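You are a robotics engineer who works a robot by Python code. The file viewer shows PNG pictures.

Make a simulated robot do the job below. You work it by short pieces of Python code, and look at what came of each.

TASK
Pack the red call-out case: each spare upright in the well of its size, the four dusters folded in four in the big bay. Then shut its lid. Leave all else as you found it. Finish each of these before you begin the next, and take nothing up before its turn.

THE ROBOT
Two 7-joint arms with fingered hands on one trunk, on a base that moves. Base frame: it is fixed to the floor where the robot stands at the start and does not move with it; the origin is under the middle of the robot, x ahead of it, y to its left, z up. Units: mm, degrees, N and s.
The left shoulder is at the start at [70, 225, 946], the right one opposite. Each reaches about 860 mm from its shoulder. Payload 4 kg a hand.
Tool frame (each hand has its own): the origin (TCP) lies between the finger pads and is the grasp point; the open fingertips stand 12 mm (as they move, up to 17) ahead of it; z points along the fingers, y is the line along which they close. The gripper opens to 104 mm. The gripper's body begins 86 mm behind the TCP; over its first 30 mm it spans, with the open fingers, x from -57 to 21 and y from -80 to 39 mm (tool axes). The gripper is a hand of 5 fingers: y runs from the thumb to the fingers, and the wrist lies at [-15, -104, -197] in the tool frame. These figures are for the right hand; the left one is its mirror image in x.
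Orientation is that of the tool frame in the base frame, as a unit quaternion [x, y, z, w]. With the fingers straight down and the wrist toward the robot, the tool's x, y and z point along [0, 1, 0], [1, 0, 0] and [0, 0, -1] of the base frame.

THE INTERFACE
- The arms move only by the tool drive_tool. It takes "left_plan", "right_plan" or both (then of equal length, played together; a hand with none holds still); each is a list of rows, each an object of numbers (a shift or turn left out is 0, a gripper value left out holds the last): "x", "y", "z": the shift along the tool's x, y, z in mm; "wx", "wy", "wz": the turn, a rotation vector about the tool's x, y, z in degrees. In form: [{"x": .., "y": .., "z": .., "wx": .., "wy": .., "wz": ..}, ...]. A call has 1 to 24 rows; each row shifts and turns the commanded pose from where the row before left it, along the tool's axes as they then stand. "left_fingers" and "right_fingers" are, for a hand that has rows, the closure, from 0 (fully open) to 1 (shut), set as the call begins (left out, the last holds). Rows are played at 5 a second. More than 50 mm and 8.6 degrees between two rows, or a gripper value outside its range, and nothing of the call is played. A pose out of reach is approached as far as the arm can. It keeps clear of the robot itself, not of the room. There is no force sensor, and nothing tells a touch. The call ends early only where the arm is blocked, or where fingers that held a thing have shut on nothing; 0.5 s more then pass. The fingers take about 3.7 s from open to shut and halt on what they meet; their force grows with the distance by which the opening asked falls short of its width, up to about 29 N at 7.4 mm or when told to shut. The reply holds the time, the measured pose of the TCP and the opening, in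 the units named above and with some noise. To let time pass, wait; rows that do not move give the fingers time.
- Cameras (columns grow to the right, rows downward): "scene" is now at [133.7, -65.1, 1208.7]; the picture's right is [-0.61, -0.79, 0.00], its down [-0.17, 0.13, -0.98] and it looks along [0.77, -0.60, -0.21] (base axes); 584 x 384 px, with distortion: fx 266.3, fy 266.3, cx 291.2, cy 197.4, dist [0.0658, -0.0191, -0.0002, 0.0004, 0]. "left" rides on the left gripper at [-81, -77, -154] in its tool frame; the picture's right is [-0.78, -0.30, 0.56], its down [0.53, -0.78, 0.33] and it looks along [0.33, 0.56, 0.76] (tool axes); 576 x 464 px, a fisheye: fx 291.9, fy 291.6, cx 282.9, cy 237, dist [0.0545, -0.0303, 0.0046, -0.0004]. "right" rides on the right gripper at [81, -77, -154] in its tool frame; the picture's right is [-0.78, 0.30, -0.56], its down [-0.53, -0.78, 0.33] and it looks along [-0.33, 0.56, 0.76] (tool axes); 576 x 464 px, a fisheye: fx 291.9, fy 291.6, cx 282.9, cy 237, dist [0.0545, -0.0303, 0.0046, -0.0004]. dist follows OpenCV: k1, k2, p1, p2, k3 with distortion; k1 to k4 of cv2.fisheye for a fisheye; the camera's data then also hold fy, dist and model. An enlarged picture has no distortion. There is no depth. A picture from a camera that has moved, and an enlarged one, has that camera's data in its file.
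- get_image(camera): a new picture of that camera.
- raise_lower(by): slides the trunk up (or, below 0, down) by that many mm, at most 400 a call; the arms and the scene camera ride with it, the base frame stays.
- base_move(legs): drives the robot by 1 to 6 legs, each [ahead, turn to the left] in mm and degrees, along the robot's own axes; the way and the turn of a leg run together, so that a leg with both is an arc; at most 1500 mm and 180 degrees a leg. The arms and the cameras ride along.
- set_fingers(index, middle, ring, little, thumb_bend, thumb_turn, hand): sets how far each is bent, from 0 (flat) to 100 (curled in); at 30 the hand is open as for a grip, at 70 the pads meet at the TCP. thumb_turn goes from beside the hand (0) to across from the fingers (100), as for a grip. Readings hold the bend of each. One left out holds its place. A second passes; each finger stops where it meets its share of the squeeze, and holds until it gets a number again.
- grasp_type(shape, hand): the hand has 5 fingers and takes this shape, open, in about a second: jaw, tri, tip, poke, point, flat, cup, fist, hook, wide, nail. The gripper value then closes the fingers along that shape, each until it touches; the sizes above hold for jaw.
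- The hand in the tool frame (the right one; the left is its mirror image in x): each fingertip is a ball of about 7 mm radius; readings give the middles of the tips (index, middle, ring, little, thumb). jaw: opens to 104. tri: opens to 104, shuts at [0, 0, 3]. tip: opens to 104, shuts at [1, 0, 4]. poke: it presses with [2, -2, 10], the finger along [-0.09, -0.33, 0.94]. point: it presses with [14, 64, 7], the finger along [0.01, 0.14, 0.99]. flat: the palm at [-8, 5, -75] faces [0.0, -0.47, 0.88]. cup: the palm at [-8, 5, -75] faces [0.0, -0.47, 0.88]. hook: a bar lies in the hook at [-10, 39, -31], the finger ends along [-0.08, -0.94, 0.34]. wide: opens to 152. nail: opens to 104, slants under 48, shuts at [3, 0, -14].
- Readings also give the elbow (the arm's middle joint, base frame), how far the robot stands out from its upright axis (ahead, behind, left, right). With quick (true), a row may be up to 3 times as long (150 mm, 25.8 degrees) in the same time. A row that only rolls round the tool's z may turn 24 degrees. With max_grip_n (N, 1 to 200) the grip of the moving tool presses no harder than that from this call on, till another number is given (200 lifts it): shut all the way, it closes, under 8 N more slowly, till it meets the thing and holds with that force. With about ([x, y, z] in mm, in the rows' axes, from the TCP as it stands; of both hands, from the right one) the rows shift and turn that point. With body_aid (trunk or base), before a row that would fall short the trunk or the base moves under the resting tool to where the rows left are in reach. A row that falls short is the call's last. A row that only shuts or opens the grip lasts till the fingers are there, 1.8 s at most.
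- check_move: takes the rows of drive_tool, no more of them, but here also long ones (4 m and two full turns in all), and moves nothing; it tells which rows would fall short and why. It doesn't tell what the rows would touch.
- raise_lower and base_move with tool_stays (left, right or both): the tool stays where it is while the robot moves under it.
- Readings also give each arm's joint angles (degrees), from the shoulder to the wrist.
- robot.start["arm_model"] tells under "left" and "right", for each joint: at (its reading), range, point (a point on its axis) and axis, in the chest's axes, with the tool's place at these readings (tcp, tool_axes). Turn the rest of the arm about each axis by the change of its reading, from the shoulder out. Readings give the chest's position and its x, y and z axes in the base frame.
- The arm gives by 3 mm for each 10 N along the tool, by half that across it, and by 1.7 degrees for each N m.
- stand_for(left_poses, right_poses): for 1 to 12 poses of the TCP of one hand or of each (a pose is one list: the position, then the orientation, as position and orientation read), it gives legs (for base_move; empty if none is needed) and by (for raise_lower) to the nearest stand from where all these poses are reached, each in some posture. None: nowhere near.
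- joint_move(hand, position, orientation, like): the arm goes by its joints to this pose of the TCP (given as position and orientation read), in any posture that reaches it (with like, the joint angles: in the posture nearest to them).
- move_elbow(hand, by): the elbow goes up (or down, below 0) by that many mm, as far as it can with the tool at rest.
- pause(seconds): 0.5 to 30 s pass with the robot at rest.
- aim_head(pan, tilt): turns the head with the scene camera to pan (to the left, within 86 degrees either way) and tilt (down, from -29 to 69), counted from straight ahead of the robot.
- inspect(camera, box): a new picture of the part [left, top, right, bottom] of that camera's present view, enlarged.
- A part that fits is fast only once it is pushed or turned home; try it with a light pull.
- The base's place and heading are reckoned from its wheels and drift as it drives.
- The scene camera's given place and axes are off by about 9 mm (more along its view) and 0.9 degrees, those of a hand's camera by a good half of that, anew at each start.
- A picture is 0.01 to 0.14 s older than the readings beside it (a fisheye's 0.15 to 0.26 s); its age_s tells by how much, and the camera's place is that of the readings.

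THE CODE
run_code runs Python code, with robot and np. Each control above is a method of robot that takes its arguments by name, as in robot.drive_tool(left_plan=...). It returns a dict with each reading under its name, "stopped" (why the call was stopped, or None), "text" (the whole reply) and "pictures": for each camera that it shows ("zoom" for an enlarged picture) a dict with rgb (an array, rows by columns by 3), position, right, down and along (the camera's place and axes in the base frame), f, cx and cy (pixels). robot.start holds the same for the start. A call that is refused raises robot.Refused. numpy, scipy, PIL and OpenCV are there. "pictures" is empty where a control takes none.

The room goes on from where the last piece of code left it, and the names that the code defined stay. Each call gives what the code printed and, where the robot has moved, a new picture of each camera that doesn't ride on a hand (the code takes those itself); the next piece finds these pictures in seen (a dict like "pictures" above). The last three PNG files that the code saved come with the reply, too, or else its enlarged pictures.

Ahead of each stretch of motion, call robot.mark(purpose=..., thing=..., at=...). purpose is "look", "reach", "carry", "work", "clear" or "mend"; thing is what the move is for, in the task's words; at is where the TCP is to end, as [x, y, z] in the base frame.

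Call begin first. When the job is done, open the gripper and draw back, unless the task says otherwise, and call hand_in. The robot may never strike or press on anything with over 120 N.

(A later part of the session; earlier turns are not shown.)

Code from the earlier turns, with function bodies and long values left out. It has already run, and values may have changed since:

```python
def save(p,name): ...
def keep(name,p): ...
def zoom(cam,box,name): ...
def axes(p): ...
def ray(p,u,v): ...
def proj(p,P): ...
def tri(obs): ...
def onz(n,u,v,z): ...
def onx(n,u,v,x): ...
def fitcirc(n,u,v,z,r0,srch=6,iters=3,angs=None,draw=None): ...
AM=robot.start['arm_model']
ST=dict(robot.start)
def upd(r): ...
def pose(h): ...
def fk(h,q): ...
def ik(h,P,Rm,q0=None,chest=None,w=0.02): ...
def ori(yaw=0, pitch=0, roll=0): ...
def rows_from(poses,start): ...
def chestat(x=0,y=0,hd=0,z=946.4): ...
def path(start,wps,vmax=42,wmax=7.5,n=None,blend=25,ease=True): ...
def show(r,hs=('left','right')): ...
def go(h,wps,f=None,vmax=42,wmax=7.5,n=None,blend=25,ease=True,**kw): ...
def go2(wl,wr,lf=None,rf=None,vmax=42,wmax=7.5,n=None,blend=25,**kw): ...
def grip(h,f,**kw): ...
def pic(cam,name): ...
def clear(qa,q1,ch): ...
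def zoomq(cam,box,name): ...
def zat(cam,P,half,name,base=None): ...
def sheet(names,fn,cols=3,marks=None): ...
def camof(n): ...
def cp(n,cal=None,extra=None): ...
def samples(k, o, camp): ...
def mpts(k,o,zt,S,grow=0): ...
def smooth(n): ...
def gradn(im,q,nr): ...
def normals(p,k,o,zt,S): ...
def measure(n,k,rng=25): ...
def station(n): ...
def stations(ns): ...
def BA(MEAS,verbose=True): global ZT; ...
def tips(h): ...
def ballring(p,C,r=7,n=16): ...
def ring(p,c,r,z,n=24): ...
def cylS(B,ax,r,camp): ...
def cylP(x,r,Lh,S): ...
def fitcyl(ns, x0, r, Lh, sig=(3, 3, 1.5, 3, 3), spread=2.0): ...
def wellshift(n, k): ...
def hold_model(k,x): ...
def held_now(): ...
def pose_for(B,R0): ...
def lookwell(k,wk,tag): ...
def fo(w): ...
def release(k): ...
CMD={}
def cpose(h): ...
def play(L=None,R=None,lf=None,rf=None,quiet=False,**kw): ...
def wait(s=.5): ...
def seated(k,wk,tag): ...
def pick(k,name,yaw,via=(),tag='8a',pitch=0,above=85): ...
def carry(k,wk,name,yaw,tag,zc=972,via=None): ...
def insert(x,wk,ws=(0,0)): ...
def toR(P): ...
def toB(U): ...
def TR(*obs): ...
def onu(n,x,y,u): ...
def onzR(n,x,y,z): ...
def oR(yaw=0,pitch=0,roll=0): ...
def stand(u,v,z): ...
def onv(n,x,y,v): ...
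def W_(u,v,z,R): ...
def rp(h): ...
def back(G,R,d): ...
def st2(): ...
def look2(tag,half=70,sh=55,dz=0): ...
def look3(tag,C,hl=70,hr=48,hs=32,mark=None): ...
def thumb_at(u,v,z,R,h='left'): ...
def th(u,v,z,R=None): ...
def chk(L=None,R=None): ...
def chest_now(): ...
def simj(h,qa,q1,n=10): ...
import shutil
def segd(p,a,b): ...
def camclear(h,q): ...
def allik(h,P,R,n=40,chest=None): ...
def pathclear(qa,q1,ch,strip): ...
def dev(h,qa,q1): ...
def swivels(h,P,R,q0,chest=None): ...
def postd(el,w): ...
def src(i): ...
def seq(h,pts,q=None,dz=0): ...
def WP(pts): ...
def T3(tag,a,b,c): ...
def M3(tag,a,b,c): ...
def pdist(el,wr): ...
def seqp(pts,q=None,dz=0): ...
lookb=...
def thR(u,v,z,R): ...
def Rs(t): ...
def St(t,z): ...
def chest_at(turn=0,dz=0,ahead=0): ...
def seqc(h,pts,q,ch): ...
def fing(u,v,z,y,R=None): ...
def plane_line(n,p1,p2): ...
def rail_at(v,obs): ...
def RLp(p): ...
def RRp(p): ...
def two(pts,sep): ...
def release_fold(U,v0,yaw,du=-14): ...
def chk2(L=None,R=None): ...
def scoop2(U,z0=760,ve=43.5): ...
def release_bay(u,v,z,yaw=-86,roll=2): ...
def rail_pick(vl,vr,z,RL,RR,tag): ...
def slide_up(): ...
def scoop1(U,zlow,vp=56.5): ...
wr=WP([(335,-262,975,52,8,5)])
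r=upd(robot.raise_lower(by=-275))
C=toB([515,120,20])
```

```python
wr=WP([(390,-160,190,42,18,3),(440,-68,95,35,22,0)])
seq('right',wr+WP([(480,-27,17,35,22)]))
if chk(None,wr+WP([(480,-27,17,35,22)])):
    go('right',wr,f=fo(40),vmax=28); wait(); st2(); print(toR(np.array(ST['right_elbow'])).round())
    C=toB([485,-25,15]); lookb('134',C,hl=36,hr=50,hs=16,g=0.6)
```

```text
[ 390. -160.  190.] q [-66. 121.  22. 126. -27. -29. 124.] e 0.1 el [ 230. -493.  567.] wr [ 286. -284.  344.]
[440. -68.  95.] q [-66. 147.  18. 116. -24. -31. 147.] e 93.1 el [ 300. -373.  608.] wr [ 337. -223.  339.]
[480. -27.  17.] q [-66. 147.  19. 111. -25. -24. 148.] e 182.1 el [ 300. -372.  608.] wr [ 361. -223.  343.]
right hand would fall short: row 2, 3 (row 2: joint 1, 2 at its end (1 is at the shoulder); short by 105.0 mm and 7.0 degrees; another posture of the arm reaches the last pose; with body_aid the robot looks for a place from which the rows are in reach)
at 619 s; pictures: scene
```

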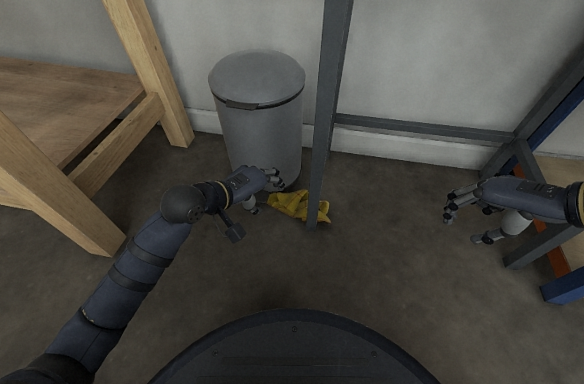

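```python
qa=np.array(ST['right_joint angles'])
P1,R1=W_(390,-150,170,oR(40,20,0))
for q0 in ([30,40,-40,100,50,-30,-20],[20,50,-20,100,0,-20,40]):
    q1,e,el,wr_=ik('right',P1,R1,q0=q0); print(q1.round(),round(e,2),dev('right',qa,q1),toR(el).round())
    simj('right',qa,q1,7)
    seq('right',[(440,-68,95,35,22),(480,-27,17,35,22)],q1)
```

```text
[ -5.  44. -14. 125.  35. -46.   7.] 0.01 (34, 0) [  49. -477.  268.]
tcp [ 335. -262.  301.] el [ 114. -488.  721.] wr [ 279. -384.  480.] cam [ 221. -297.  449.] z [ 0.02  0.16 -0.99]
tcp [ 356. -255.  277.] el [ 109. -537.  653.] wr [ 279. -382.  444.] cam [ 226. -292.  411.] z [ 0.13  0.2  -0.97]
tcp [ 374. -244.  254.] el [ 101. -567.  574.] wr [ 278. -371.  410.] cam [ 232. -279.  375.] z [ 0.22  0.21 -0.95]
tcp [ 387. -229.  231.] el [  90. -576.  491.] wr [ 276. -354.  380.] cam [ 237. -259.  344.] z [ 0.28  0.22 -0.94]
tcp [ 395. -210.  208.] el [  77. -563.  409.] wr [ 275. -330.  354.] cam [ 241. -233.  319.] z [ 0.31  0.21 -0.93]
tcp [ 396. -184.  188.] el [  63. -529.  333.] wr [ 274. -301.  334.] cam [ 243. -202.  300.] z [ 0.3   0.21 -0.93]
tcp [ 390. -150.  170.] el [  49. -477.  268.] wr [ 273. -268.  320.] cam [ 242. -168.  288.] z [ 0.26  0.22 -0.94]
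[440. -68.  95.] q [  3.  23. -22. 106.  17. -41.   6.] e 0.0 el [  64. -367.  205.] wr [ 309. -178.  239.]
[480. -27.  17.] q [ 11.  15. -27.  83.  16. -27.   2.] e 0.0 el [  96. -314.  199.] wr [ 349. -137.  161.]
[ 10.  63. -39. 125.  21. -35.  38.] 0.01 (50, 0) [ 108. -529.  354.]
tcp [ 335. -262.  301.] el [ 114. -488.  721.] wr [ 279. -384.  480.] cam [ 221. -297.  449.] z [ 0.02  0.16 -0.99]
tcp [ 351. -272.  279.] el [ 102. -531.  669.] wr [ 275. -393.  451.] cam [ 225. -302.  418.] z [ 0.1   0.18 -0.98]
tcp [ 363. -271.  253.] el [  94. -560.  609.] wr [ 272. -391.  419.] cam [ 228. -297.  385.] z [ 0.16  0.19 -0.97]
tcp [ 373. -259.  227.] el [  91. -575.  544.] wr [ 270. -377.  386.] cam [ 233. -280.  353.] z [ 0.2   0.19 -0.96]
tcp [ 381. -234.  202.] el [  92. -574.  478.] wr [ 271. -351.  357.] cam [ 237. -253.  324.] z [ 0.23  0.2  -0.95]
tcp [ 387. -197.  182.] el [  98. -559.  413.] wr [ 272. -314.  334.] cam [ 241. -215.  302.] z [ 0.25  0.21 -0.94]
tcp [ 390. -150.  170.] el [ 108. -529.  354.] wr [ 273. -268.  320.] cam [ 242. -168.  288.] z [ 0.26  0.22 -0.94]
[440. -68.  95.] q [ 14.  38. -43. 106.   6. -37.  37.] e 0.0 el [ 125. -428.  255.] wr [ 309. -178.  239.]
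[480. -27.  17.] q [ 19.  25. -46.  83.   2. -25.  35.] e 0.0 el [ 143. -360.  229.] wr [ 349. -137.  161.]
at 619 s; pictures: none, as the robot has not moved
```

```python
r=upd(robot.joint_move(hand='right',position=P1.tolist(),orientation=R1.as_quat().tolist(),like=q1.tolist())); CMD.clear(); show(r)
wr=WP([(440,-70,85,35,22,0)])
if chk(None,wr+WP([(480,-27,17,35,22)])):
    go('right',wr,f=fo(40),vmax=25); wait(); st2(); print(toR(np.array(ST['right_elbow'])).round())
    C=toB([485,-25,15]); lookb('134',C,hl=36,hr=55,hs=16,g=0.6)
```

```text
left [378.5, 174.6, 200.2] w 58.8 q [15.7, 24.0, -25.8, 113.4, -141.6, 53.2, 172.5] el [-62.0, 322.0, 222.0]
right [406.6, -94.5, 170.5] w 33.3 q [9.9, 62.7, -38.3, 125.7, 21.9, -34.9, 37.7] el [180.0, -509.0, 354.0]
every row is in reach
right [446.0, -8.2, 85.1] w 39.0 q [13.0, 37.0, -42.1, 105.1, 5.9, -35.1, 35.1] el [176.0, -404.0, 250.0]
left [399.1 120.2 200. ] w 58.8 [[-9.8, 37.7, 3.4], [8.0, 36.5, 4.6], [0.0, -38.0, 3.6]]
right [440.5 -69.8  84.5] w 39.0 [[8.7, 26.7, 4.0], [-9.8, 27.0, 3.5], [0.2, -27.9, 3.9]]
[ 118. -425.  249.]
at 624 s; pictures: scene, a.png
```

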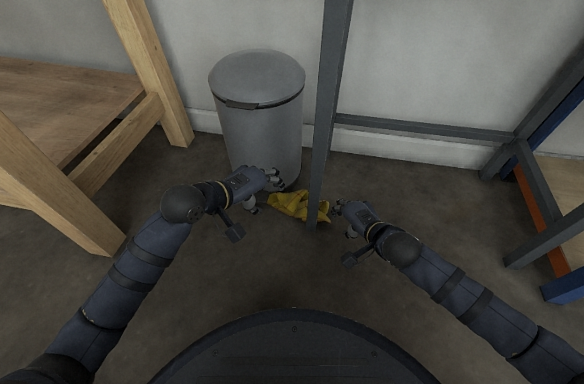

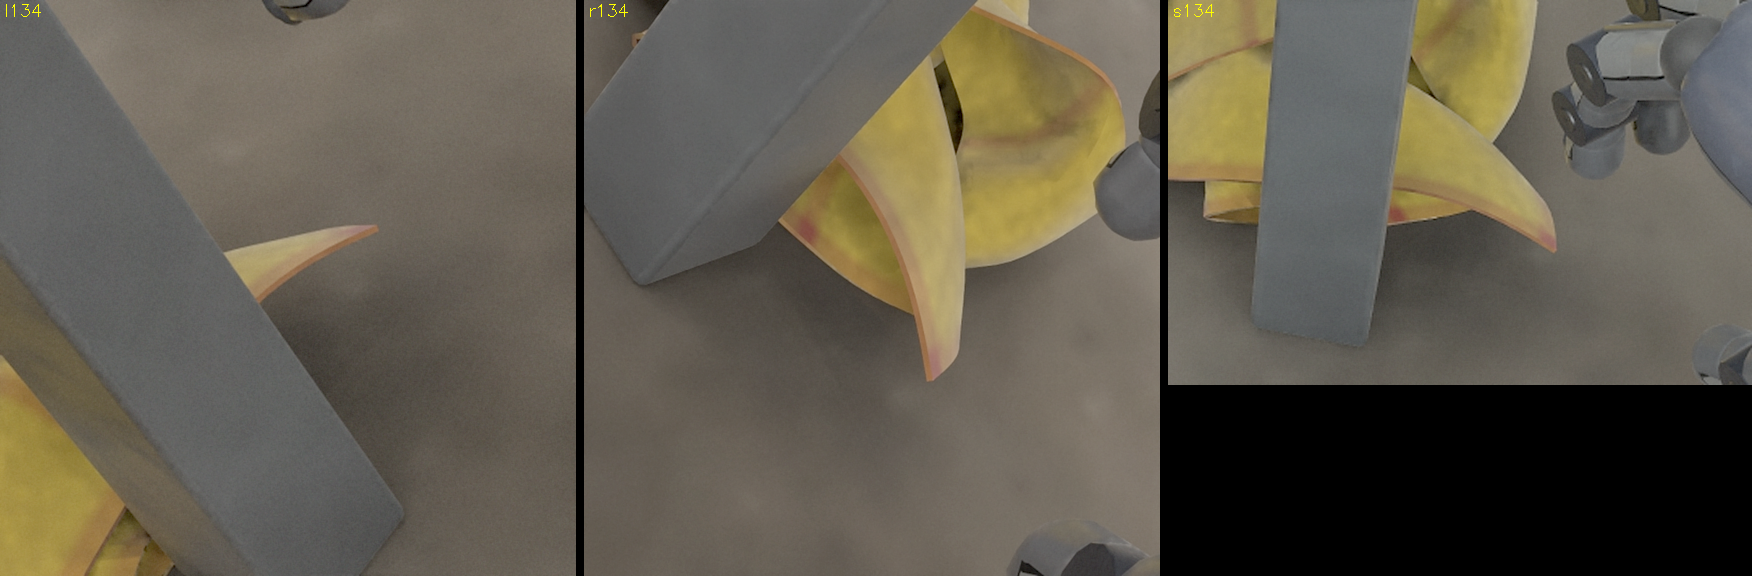

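```python
print('tip',M3('134',(377,229),(346,381),(387,251)),'dot',M3('134',None,(222,230),(230,215)))
def curve_tri(n1,pts1,n2,pts2):
    # for each point in view 1, best match along polyline in view 2
    P2=np.array(pts2,float); Q=np.concatenate([np.linspace(P2[i],P2[i+1],12) for i in range(len(P2)-1)])
    out=[]
    for p in pts1:
        rs=[TR((n1,*p),(n2,*q)) for q in Q]; k=int(np.argmin([r[1][0] for r in rs])); out.append((rs[k][0].round().tolist(),rs[k][1][0]))
    return out
print(curve_tri('r134',[(338,340),(328,300),(316,262),(300,222),(280,185),(258,157)],'s134',[(387,251),(345,230),(300,207),(260,193),(222,187),(100,180)]))
for p in [(374,350),(381,270),(375,200),(360,110)]: print('crest',[onzR('r134',*p,z).round().tolist() for z in (8,18)])
for p in [(385,226),(372,195),(325,145),(245,88)]: print('s crest',[onzR('s134',*p,z).round().tolist() for z in (8,18,25)])
for p in [(385,266),(450,255),(510,215),(328,314),(198,218)]: print('floor',onzR('r134',*p,2).round())
print('leg',onzR('r134',58,284,0).round(),onzR('r134',175,243,0).round())
```

```text
tip ([473.0, -44.0, 18.0], [0.2, 0.4, 0.6]) dot ([486.0, -2.0, 2.0], [0.2, 0.2])
[([471.0, -38.0, 25.0], 0.1), ([470.0, -32.0, 29.0], 0.0), ([471.0, -25.0, 31.0], 0.1), ([474.0, -17.0, 31.0], 0.0), ([476.0, -9.0, 30.0], 0.1), ([475.0, -2.0, 31.0], 0.1)]
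crest [[496.0, -40.0, 8.0], [485.0, -42.0, 18.0]]
crest [[512.0, -25.0, 8.0], [500.0, -28.0, 18.0]]
crest [[524.0, -10.0, 8.0], [511.0, -14.0, 18.0]]
crest [[538.0, 11.0, 8.0], [525.0, 7.0, 18.0]]
s crest [[487.0, -42.0, 8.0], [481.0, -42.0, 18.0], [476.0, -42.0, 25.0]]
s crest [[496.0, -38.0, 8.0], [489.0, -37.0, 18.0], [485.0, -37.0, 25.0]]
s crest [[509.0, -24.0, 8.0], [502.0, -24.0, 18.0], [497.0, -23.0, 25.0]]
s crest [[523.0, -0.0, 8.0], [516.0, -0.0, 18.0], [511.0, -1.0, 25.0]]
floor [521. -23.   2.]
floor [542. -27.   2.]
floor [570. -25.   2.]
floor [497. -28.   2.]
floor [483.   1.   2.]
leg [448.  -1.   0.] [476.  -1.   0.]
at 624 s; pictures: none, as the robot has not moved
```

```python
RG=oR(25,40,0)
w=[W_(455,-45,50,oR(28,34)),W_(464,-39,31,RG),W_(491,-26,30,RG)]
if chk(None,w):
    go('right',w,vmax=12,blend=8); wait(); print(toR(tips('right')).round())
    lookb('135',toB([485,-25,22]),hl=40,hr=55,hs=18,g=0.6); shutil.copy('a.png','b.png')
    X=[W_(491+i*.3,-26,30-i*.4,RG) for i in range(1,9)]
    play(R=X,rf=1,max_grip_n=9); wait(); st2()
    lookb('136',toB([485,-25,22]),hl=40,hr=55,hs=18,g=0.6)
```

```text
every row is in reach
right [489.8, 42.4, 29.9] w 39.0 q [10.1, 18.5, -39.0, 80.1, -64.9, -19.5, 90.7] el [140.0, -317.0, 201.0]
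[[508.  -9.  44.]
 [516. -25.  45.]
 [464. -66.  68.]
 [464. -78.  73.]
 [474. -34.   9.]]
right [492.0, 43.1, 27.2] w 0.0 q [9.9, 17.5, -37.7, 78.8, -68.5, -18.3, 93.3] el [137.0, -312.0, 200.0]
left [399.1 120.2 200. ] w 58.8 [[-9.8, 37.7, 3.4], [8.0, 36.5, 4.6], [0.0, -38.0, 3.6]]
right [494.  -25.7  27. ] w 0.0 [[8.7, 1.4, 4.0], [-7.6, 3.0, 2.9], [-1.1, -8.1, 4.0]]
at 630 s; pictures: scene, b.png, a.png
```

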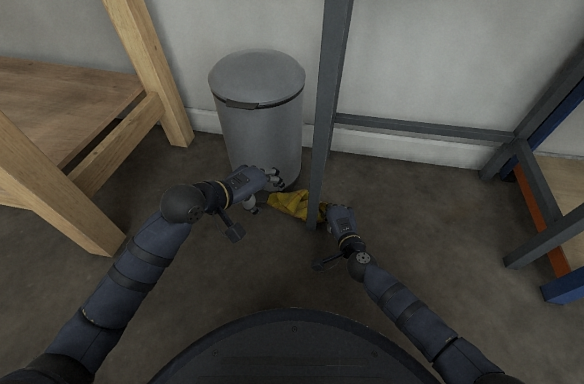

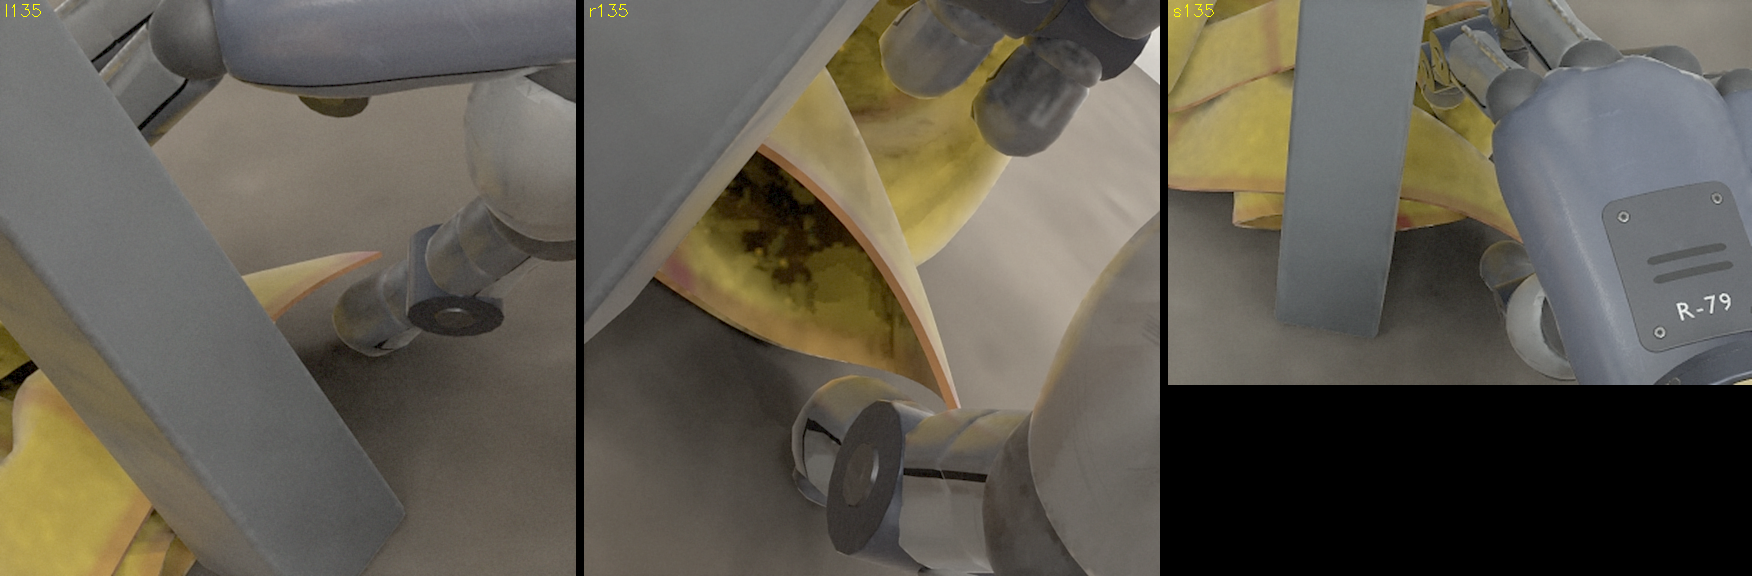

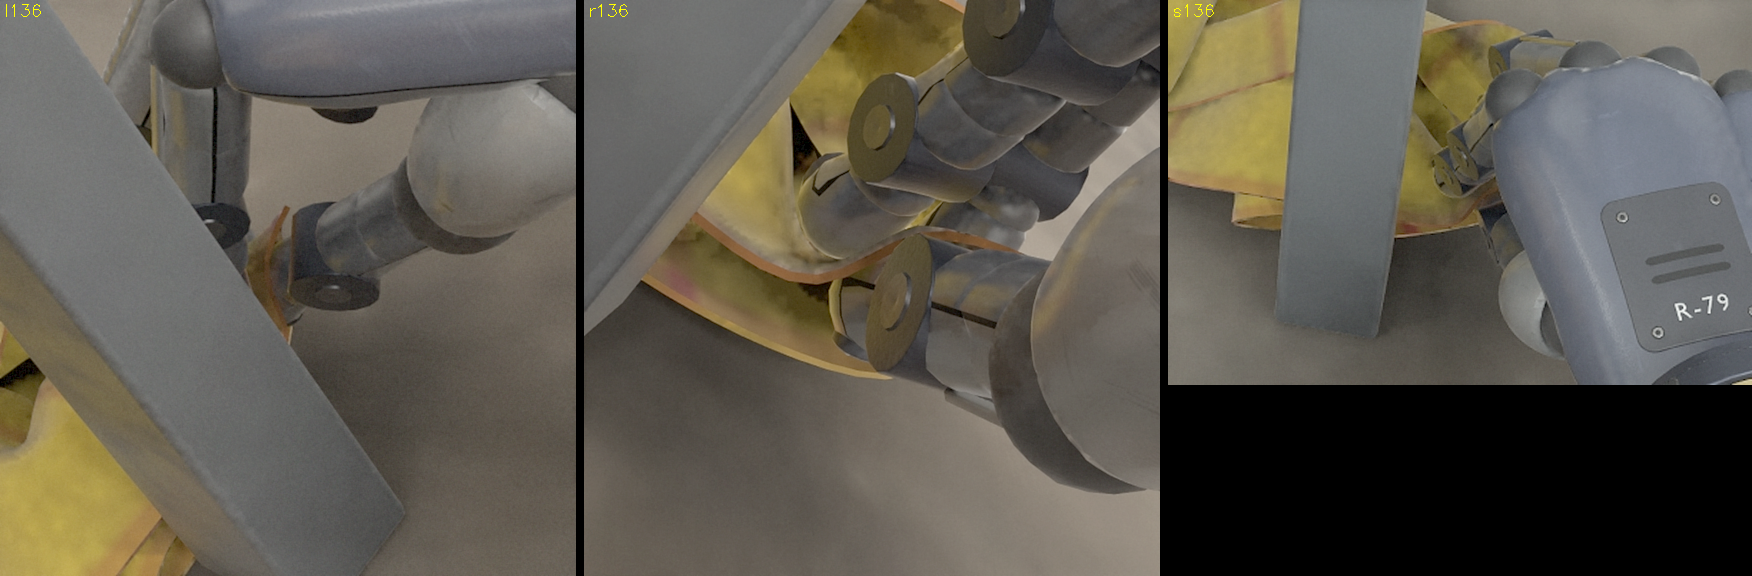

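```python
wr=WP([(492,-55,45,25,36),(475,-160,85,22,25),(435,-310,150,15,15),(368,-270,205,12,8)])
seq('right',wr)
if chk(None,wr):
    go('right',wr,vmax=25); wait(); st2(); print(toR(np.array(ST['right_elbow'])).round())
    lookb('137',toB([400,-230,100]),hl=70,hr=200,hs=70,g=0.6)
```

```text
[492. -55.  45.] q [ 14.  28. -47.  87. -46. -25.  83.] e 0.0 el [ 120. -379.  225.] wr [ 317. -153.  143.]
[ 475. -160.   85.] q [ 20.  51. -54. 104. -15. -35.  74.] e 0.0 el [ 140. -481.  308.] wr [ 316. -241.  220.]
[ 435. -310.  150.] q [ 19.  82. -54. 118.   6. -33.  78.] e 0.0 el [ 104. -567.  454.] wr [ 292. -364.  313.]
[ 368. -270.  205.] q [ 23.  86. -52. 137.  21. -53.  74.] e 0.0 el [ 100. -572.  478.] wr [ 243. -312.  386.]
every row is in reach
right [401.8, -216.4, 204.5] w 0.0 q [18.4, 85.4, -46.8, 136.6, 20.9, -52.6, 73.5] el [178.0, -553.0, 477.0]
left [399.1 120.2 200. ] w 58.8 [[-9.8, 37.7, 3.4], [8.0, 36.5, 4.6], [0.0, -38.0, 3.6]]
right [ 367.8 -270.2  204.5] w 0.0 [[8.7, 1.4, 4.0], [-7.6, 3.0, 2.9], [-1.1, -8.1, 4.0]]
[  98. -572.  477.]
at 636 s; pictures: scene, a.png
```

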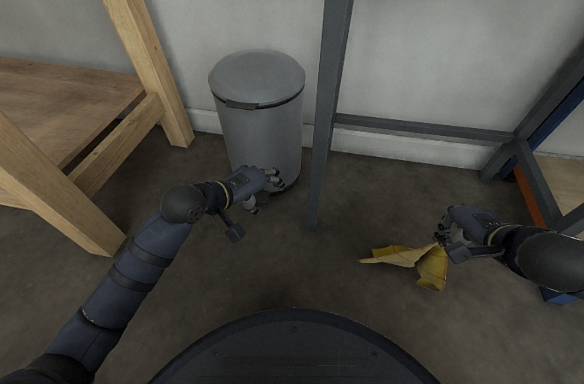

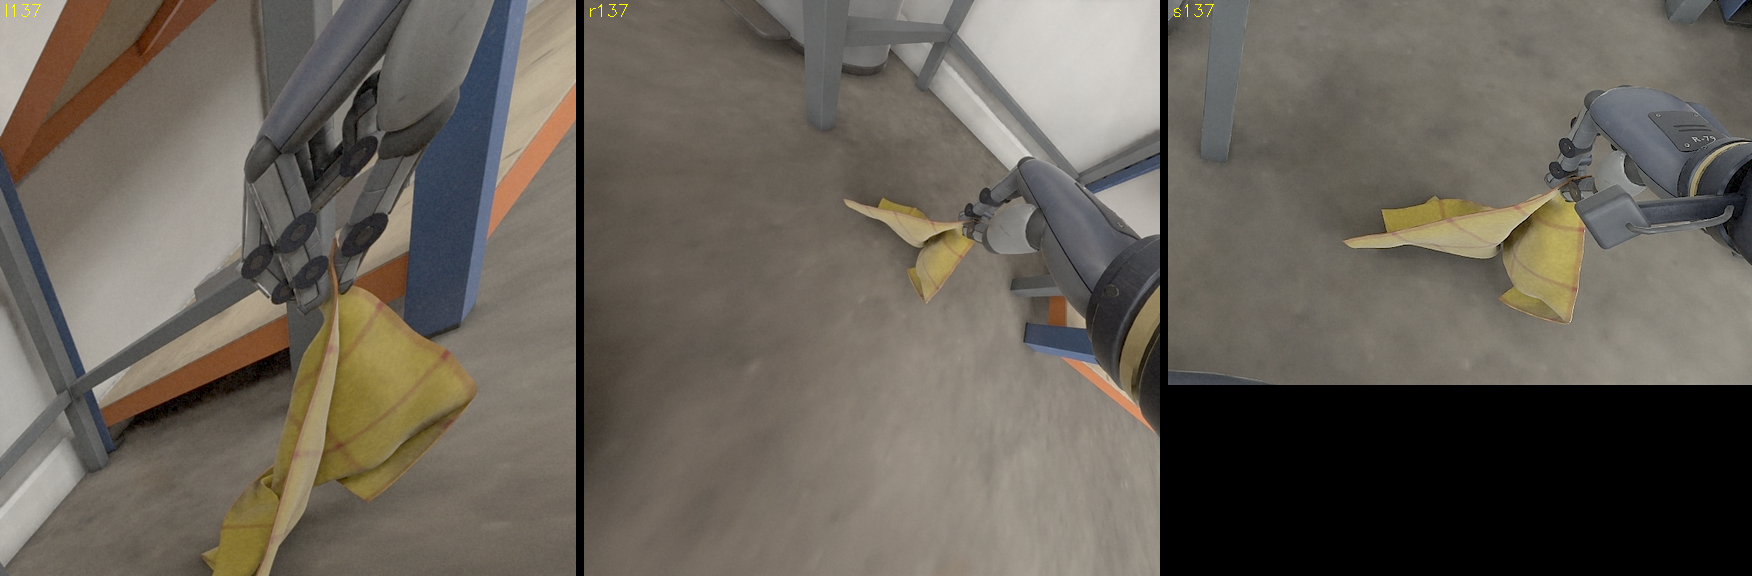

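```python
import inspect as _insp
st2()
```

```text
left [399.1 120.2 200. ] w 58.8 [[-9.8, 37.7, 3.4], [8.0, 36.5, 4.6], [0.0, -38.0, 3.6]]
right [ 367.8 -270.2  204.5] w 0.0 [[8.7, 1.4, 4.0], [-7.6, 3.0, 2.9], [-1.1, -8.1, 4.0]]
at 636 s; pictures: none, as the robot has not moved
```

```python
import re
allsrc=[]
i=0
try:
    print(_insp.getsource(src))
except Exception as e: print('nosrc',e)
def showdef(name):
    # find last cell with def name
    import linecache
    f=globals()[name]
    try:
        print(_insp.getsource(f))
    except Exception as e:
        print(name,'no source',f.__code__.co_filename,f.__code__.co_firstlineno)
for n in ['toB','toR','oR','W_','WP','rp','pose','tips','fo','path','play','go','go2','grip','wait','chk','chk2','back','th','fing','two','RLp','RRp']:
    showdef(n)
```

```text
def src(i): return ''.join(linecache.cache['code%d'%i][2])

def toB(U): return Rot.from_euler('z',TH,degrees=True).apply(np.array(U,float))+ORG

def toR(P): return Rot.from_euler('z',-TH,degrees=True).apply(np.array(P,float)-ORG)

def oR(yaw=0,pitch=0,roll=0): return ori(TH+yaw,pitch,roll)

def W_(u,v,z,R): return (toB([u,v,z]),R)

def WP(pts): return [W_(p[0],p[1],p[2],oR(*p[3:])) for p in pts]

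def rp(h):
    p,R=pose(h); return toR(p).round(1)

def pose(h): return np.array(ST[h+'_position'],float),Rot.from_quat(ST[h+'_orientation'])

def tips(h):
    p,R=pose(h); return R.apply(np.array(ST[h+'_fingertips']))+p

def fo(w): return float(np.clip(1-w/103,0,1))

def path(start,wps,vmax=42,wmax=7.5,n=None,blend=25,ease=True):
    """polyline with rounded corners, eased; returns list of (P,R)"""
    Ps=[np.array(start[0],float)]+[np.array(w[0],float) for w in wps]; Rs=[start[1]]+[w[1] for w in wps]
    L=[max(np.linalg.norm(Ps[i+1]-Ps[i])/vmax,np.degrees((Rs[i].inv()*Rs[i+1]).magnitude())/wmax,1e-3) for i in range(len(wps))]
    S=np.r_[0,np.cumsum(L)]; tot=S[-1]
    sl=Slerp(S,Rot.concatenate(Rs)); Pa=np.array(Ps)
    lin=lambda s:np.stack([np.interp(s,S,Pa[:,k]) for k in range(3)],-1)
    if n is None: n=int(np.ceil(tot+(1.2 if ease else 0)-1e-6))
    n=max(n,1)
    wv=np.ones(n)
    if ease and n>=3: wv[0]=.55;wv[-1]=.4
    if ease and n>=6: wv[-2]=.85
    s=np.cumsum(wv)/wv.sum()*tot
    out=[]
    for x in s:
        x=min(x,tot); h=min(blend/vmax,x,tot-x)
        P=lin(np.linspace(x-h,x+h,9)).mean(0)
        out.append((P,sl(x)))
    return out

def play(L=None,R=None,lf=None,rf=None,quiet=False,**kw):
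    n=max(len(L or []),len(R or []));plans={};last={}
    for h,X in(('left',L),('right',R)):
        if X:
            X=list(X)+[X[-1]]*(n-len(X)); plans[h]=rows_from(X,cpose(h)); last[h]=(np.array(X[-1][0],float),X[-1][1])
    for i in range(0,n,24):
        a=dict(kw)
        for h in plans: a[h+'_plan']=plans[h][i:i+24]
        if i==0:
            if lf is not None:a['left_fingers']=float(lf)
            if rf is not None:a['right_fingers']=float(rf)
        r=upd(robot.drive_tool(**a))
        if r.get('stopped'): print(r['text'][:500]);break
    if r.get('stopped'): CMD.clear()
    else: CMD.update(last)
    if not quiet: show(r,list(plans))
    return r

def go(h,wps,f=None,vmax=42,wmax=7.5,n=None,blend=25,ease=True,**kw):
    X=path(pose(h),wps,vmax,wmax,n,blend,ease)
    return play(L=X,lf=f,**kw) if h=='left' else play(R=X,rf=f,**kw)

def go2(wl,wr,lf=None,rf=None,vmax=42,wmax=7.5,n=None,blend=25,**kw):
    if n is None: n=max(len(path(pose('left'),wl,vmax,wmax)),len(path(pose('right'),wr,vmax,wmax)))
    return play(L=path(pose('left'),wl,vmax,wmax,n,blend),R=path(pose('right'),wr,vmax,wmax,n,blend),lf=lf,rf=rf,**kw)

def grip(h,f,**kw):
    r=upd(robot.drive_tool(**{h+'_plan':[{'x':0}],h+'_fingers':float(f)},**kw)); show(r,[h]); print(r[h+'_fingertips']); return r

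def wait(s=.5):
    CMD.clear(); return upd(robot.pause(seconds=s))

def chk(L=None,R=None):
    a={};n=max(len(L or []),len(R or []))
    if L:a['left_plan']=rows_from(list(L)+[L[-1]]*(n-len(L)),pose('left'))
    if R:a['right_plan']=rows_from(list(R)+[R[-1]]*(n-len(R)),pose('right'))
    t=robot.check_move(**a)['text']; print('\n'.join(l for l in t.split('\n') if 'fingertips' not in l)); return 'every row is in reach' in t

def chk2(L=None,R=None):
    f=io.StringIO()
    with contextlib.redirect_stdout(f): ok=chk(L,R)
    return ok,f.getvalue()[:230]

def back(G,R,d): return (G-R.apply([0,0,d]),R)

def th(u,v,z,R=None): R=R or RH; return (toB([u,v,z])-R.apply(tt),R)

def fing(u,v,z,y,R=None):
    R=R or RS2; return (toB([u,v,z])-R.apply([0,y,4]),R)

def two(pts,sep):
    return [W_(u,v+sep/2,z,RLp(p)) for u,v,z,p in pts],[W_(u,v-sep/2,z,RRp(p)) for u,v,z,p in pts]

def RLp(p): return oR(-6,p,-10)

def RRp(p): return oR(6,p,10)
at 636 s; pictures: none, as the robot has not moved
```

```python
pic('scene','s');pic('left','l');pic('right','r')
from PIL import Image
ims=[Image.open(n+'.png') if os.path.exists(n+'.png') else None for n in 's l r'.split()] if 'os' in globals() else None
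print(ims)
```

```text
None
at 636 s; pictures: s.png, l.png, r.png
```

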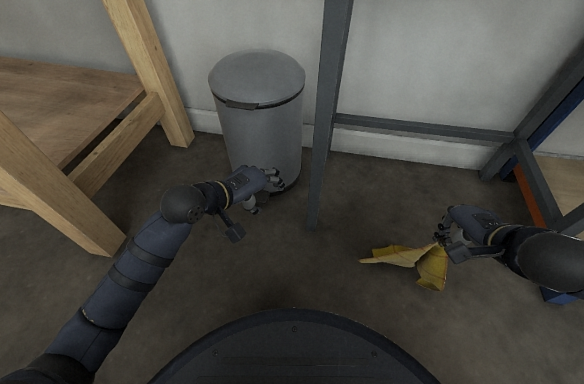

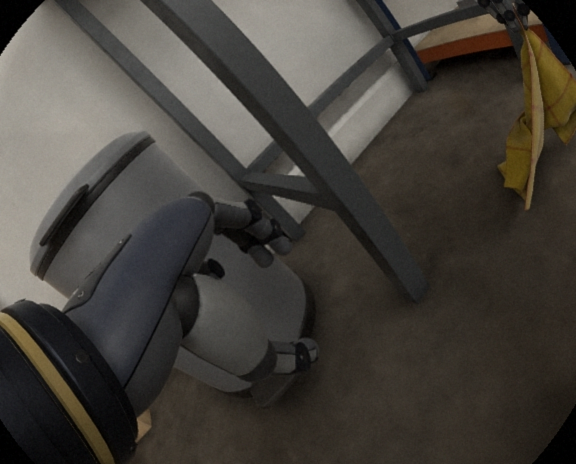

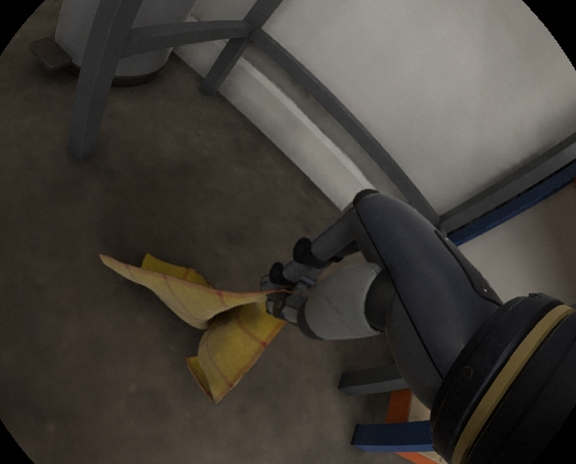

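```python
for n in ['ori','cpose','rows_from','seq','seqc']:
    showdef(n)
for r in (-70,70):
    R=oR(0,0,r); print(r,[toR(R.apply(e)).round(2) for e in np.eye(3)])
print(AM['left']['range'],AM['right']['range'])
print(ST['left_joint angles'],ST['right_joint angles'],ST['chest position'])
```

```text
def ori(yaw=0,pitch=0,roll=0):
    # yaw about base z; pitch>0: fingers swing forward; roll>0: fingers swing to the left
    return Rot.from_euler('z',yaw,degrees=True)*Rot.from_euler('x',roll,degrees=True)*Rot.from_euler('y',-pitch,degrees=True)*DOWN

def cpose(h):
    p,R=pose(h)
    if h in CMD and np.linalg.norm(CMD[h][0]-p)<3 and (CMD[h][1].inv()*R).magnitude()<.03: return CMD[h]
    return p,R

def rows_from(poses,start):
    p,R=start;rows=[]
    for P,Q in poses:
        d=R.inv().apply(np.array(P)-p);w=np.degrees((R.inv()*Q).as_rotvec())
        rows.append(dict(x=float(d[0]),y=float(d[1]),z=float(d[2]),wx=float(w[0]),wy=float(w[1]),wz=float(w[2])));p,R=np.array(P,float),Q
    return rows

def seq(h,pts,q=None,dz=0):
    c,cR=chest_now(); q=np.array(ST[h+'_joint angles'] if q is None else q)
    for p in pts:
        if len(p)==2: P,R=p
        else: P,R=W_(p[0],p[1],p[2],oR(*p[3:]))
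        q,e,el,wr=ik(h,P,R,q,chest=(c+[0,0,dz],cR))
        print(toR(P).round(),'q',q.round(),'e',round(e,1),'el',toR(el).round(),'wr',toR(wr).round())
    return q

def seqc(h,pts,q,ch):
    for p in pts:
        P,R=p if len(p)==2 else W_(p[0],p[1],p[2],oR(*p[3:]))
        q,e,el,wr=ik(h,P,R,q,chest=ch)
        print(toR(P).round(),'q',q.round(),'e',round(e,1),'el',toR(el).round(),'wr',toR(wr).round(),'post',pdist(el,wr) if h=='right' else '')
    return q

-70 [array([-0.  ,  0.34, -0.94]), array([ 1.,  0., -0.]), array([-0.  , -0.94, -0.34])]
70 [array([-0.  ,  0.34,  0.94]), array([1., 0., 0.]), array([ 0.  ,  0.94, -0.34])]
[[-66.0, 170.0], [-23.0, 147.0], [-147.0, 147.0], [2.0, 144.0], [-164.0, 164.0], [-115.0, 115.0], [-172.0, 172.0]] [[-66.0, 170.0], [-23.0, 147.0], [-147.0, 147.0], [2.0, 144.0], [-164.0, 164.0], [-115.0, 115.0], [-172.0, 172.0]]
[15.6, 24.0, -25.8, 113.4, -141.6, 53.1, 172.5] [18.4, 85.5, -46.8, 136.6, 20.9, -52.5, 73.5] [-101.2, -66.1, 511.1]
at 636 s; pictures: none, as the robot has not moved
```

```python
robot.mark(purpose='mend',thing='yellow duster',at=(pose('right')[0]+[0,0,675]).round().tolist())
r=upd(robot.raise_lower(by=400)); CMD.clear(); show(r); st2(); print(ST['chest position'])
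pic('scene','s');pic('left','l');pic('right','r'); sheet(['l','r','s'],'a.png',3)
```

```text
left [378.3, 174.1, 599.0] w 58.8 q [15.5, 24.0, -25.9, 113.3, -141.7, 53.0, 172.5] el [-62.0, 322.0, 622.0]
right [401.8, -216.3, 603.9] w 0.0 q [18.0, 85.4, -46.5, 136.6, 20.8, -52.5, 73.5] el [177.0, -553.0, 877.0]
left [398.8 119.8 599. ] w 58.8 [[-9.8, 37.7, 3.4], [8.0, 36.5, 4.6], [0.0, -38.0, 3.6]]
right [ 367.8 -270.1  603.9] w 0.0 [[8.7, 1.4, 4.0], [-7.6, 3.0, 2.9], [-1.1, -8.1, 4.0]]
[-101.1, -66.1, 911.2]
at 644 s; pictures: scene, l.png, r.png, a.png
```

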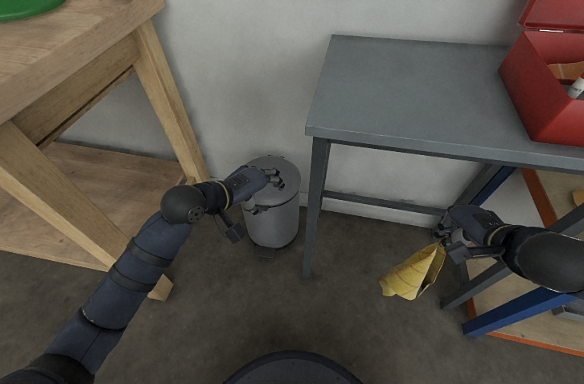

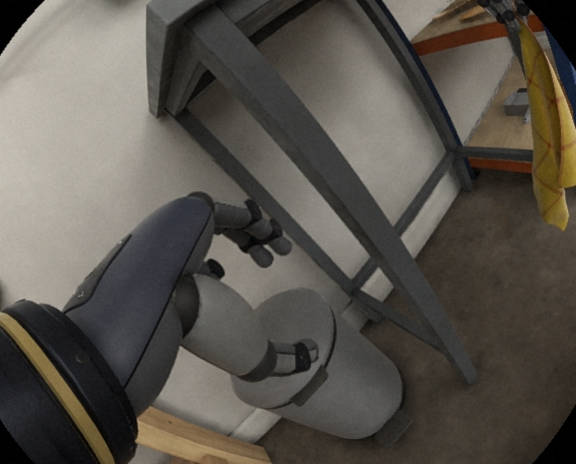

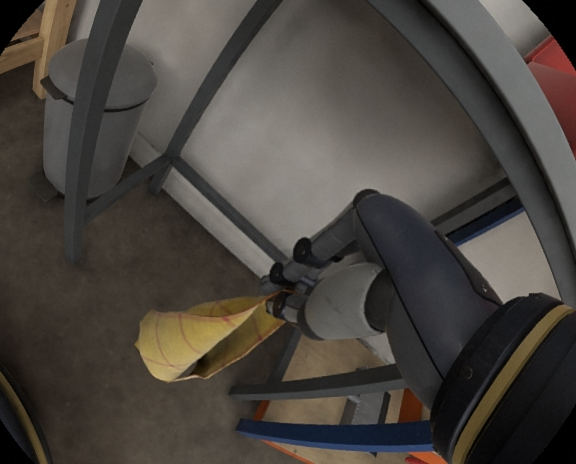

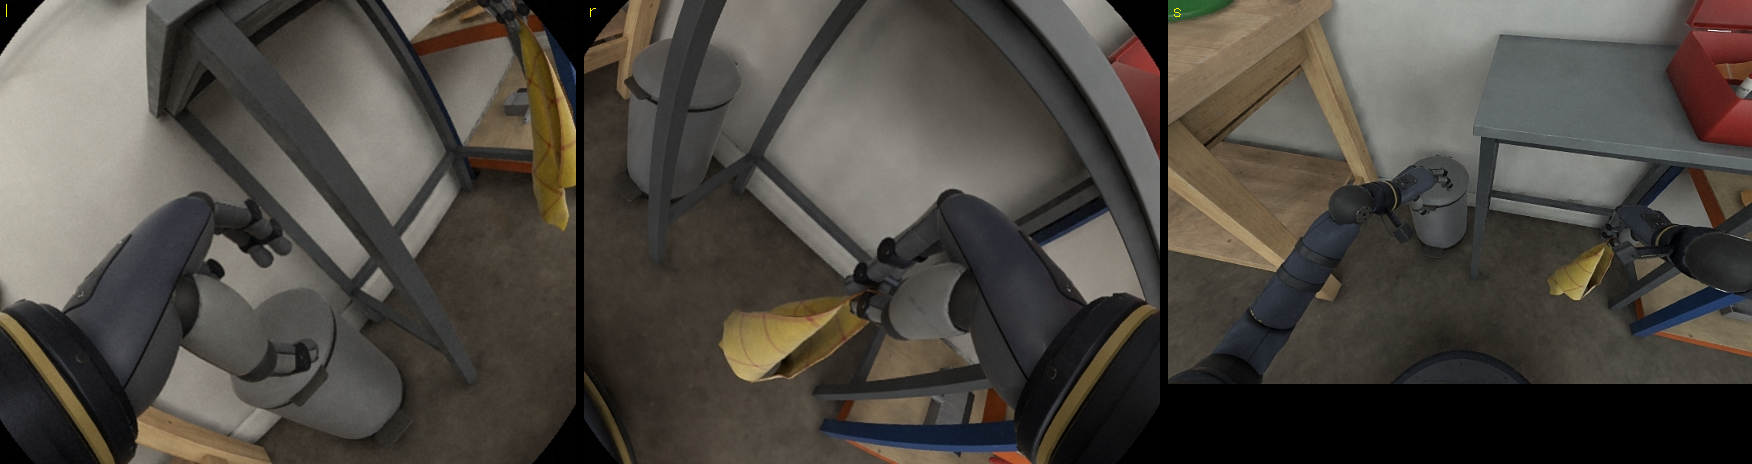

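```python
print(onzR('s',306,127,797.5),onzR('s',560,155,797.5),onzR('s',583,157,797.5))
P=pose('right')[0]-[0,0,150]
zat('scene',P,50,'s1');zat('right',P,120,'r1');zat('left',P,125,'l1')
sheet(['l1','r1','s1'],'a.png',3)
print(TR(('r',366,190),('s',452,206)))
```

```text
[427.6  41.9 797.5] [ 435.7 -370.8  797.5] [ 437.6 -403.1  797.5]
(array([ 387.3, -251.7,  687.6]), [2.2, 2.2])
at 648 s; pictures: a.png
```

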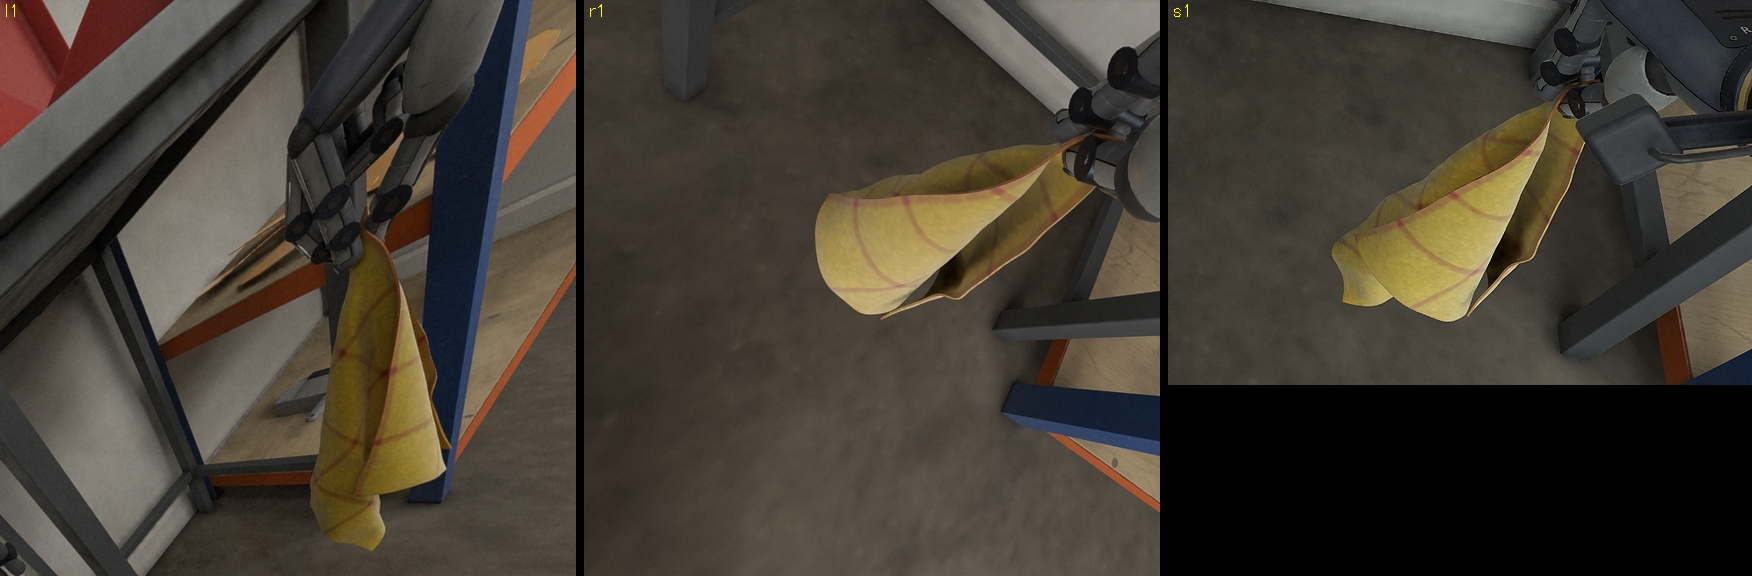

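```python
print('B',M3('1',(362,494),(244,194),(172,245)))
print('B lr',M3('1',(362,494),(244,194),None),M3('1',(362,494),None,(172,245)))
print('C',M3('1',(375,550),None,(175,302)))
print('D',M3('1',(450,449),(298,318),(300,315)))
P=toB(M3('1',(362,494),(244,194),(172,245))[0])
zat('scene',P,24,'s2');zat('right',P,60,'r2');zat('left',P,55,'l2')
sheet(['l2','r2','s2'],'a.png',3)
im=np.array(Image.open('a.png')).astype(float); Image.fromarray((255*(im/255)**.7).astype('uint8')).save('a.png')
```

```text
B ([347.0, -206.0, 395.0], [3.2, 6.5, 8.7])
B lr ([350.0, -210.0, 396.0], [2.3, 2.3]) ([340.0, -196.0, 407.0], [3.6, 3.6])
C ([346.0, -230.0, 280.0], [0.2, 0.2])
D ([317.0, -290.0, 380.0], [0.4, 0.9, 0.7])
at 648 s; pictures: a.png
```

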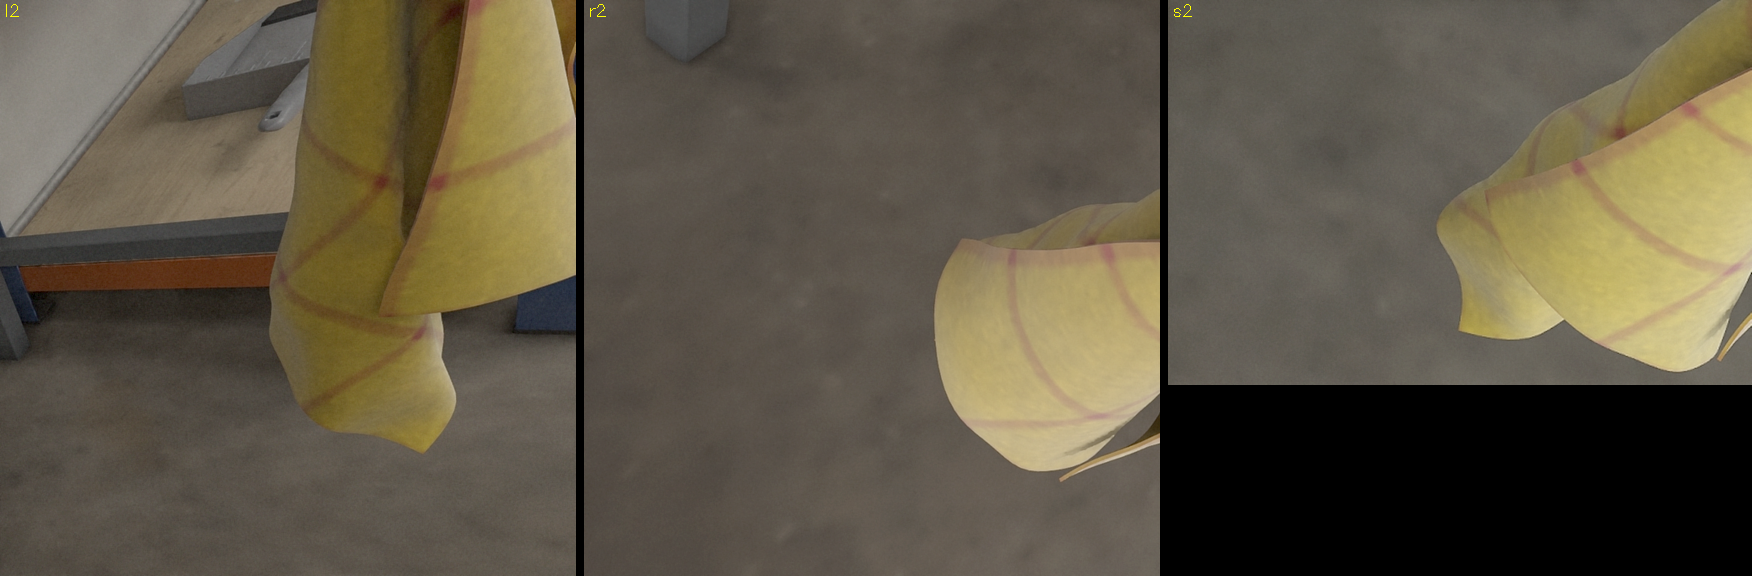

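```python
print('B',M3('2',(380,313),(963-584,239),(1486-1168,192)))
print('hem stripe1',M3('2',(437,184),(1012-584,257),(1578-1168,168)))
print('hem stripe2',M3('2',(474,5),(1108-584,254),(1690-1168,110)))
print('C',M3('2',(424,451),None,(1459-1168,330)))
print('BC stripe',M3('2',None,(963-584,421),(1598-1168,343)))
print('cross',M3('2',None,(1100-584,415),(1736-1168,269)))
print('D',M3('2',None,(1060-584,479),(1720-1168,359)))
print('BC edge',curve_tri('l2',[(420,314),(460,309),(520,293),(574,276)],'s2',[(318,192),(326,232),(360,283),(397,320),(430,344),(480,366),(520,371),(548,350)]))
print('main fold cross',M3('2',(381,183),(1090-584,243),(1620-1168,133)))
print('main silhouette',[onv('l2',x,y,-215) for x,y in[(300,130),(275,270),(272,330)]])
```

```text
B ([353.0, -210.0, 393.0], [0.5, 1.1, 1.4])
hem stripe1 ([342.0, -224.0, 448.0], [0.3, 0.7, 0.9])
hem stripe2 ([338.0, -238.0, 508.0], [0.5, 0.5, 1.0])
C ([347.0, -230.0, 279.0], [0.7, 0.7])
BC stripe ([316.0, -252.0, 371.0], [0.0, 0.0])
cross ([328.0, -279.0, 425.0], [0.4, 0.4])
D ([318.0, -291.0, 375.0], [0.2, 0.2])
BC edge [([342.0, -211.0, 392.0], 0.2), ([334.0, -217.0, 390.0], 0.1), ([322.0, -226.0, 390.0], 0.0), ([314.0, -243.0, 382.0], 0.0)]
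main fold cross ([362.0, -240.0, 438.0], [0.3, 1.0, 0.8])
main silhouette [array([ 372.3, -215. ,  487.4]), array([ 385.1, -215. ,  416. ]), array([ 389.3, -215. ,  377.5])]
at 648 s; pictures: none, as the robot has not moved
```

```python
print(ST['left_fingertips'],ST['right_fingertips'])
ch=chest_at(dz=275)
print('right')
for yaw in (65,80):
    q=seqc('right',[(368,-270,879,12,8),(372,-220,960,35,10),(380,-150,1060,yaw-10,12),(380,-110,1110,yaw,12)],np.array(ST['right_joint angles']),ch)
print('left')
for yaw in (0,15,30):
  for roll in (-80,):
    q=seqc('left',[(370,60,905,yaw,0,roll),(360,-50,905,yaw,0,roll),(400,60,1080,0,0,-40),(420,58,1100,-6,0,-10)],np.array([16,30,-26,110,38,-53,0.]),ch)
```

```text
[[-9.8, 37.7, 3.4], [8.0, 36.5, 4.6], [24.9, -6.8, -54.9], [36.9, -7.2, -62.7], [0.0, -38.0, 3.6]] [[8.7, 1.4, 4.0], [-7.6, 3.0, 2.9], [-24.8, -4.5, -66.6], [-37.4, -6.0, -71.5], [-1.1, -8.1, 4.0]]
right
[ 368. -270.  879.] q [ 18.  85. -46. 137.  21. -53.  74.] e 0.0 el [  99. -572. 1150.] wr [ 243. -312. 1060.] post 263
[ 372. -220.  960.] q [ 29.  86. -39. 137.  53. -45.  39.] e 0.0 el [ 103. -572. 1165.] wr [ 268. -311. 1136.] post 252
[ 380. -150. 1060.] q [ 51.  69. -36. 130.  81. -63.  12.] e 0.0 el [ 176. -532. 1118.] wr [ 310. -276. 1231.] post 216
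[ 380. -110. 1110.] q [ 63.  58. -37. 123.  89. -73.   6.] e 0.0 el [ 231. -488. 1116.] wr [ 333. -246. 1281.] post 189
[ 368. -270.  879.] q [ 18.  85. -46. 137.  21. -53.  74.] e 0.0 el [  99. -572. 1150.] wr [ 243. -312. 1060.] post 263
[ 372. -220.  960.] q [ 29.  86. -39. 137.  53. -45.  39.] e 0.0 el [ 103. -572. 1165.] wr [ 268. -311. 1136.] post 252
[ 380. -150. 1060.] q [ 49.  66. -32. 122.  95. -66. -11.] e 0.0 el [ 184. -523. 1103.] wr [ 345. -290. 1231.] post 208
[ 380. -110. 1110.] q [ 62.  54. -35. 115. 100. -77. -13.] e 0.0 el [ 241. -474. 1105.] wr [ 370. -254. 1281.] post 190
left
[370.  60. 905.] q [  8.  12. -11.  99.  83. -56.  17.] e 0.0 el [-40. 258. 868.] wr [266. 257. 925.] post 
[360. -50. 905.] q [  4.   1. -20. 102.  67. -49.  23.] e 0.0 el [-44. 194. 859.] wr [256. 147. 924.] post 
[ 400.   60. 1080.] q [ 46.  13. -22. 113.  50. -93.  52.] e 0.0 el [138. 298. 973.] wr [ 296.  198. 1221.] post 
[ 420.   58. 1100.] q [  65.   10.  -37.  104.   43. -107.   43.] e 0.0 el [ 200.  288. 1062.] wr [ 321.  118. 1292.] post 
[370.  60. 905.] q [ -1.   9. -12. 109.  67. -42.  28.] e 0.0 el [-85. 234. 860.] wr [218. 223. 924.] post 
[360. -50. 905.] q [ -6.  -5. -20. 110.  48. -39.  31.] e 0.0 el [-93. 147. 858.] wr [208. 113. 924.] post 
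[ 400.   60. 1080.] q [ 45.  10. -20. 113.  48. -96.  50.] e 0.0 el [139. 283. 967.] wr [ 296.  198. 1221.] post 
[ 420.   58. 1100.] q [  64.    8.  -35.  104.   41. -108.   41.] e 0.0 el [ 200.  279. 1055.] wr [ 321.  118. 1292.] post 
[370.  60. 905.] q [-10.  -4.  -8. 116.  46. -37.  34.] e 0.0 el [-121.  147.  859.] wr [181. 178. 924.] post 
[360. -50. 905.] q [-17. -18. -19. 113.  32. -32.  30.] e 0.0 el [-137.   60.  884.] wr [171.  68. 924.] post 
[ 400.   60. 1080.] q [  42.    2.  -14.  113.   42. -102.   44.] e 0.0 el [142. 240. 955.] wr [ 296.  198. 1221.] post 
[ 420.   58. 1100.] q [  60.    2.  -30.  104.   34. -112.   35.] e 0.0 el [ 200.  249. 1037.] wr [ 321.  118. 1292.] post
at 648 s; pictures: none, as the robot has not moved
```

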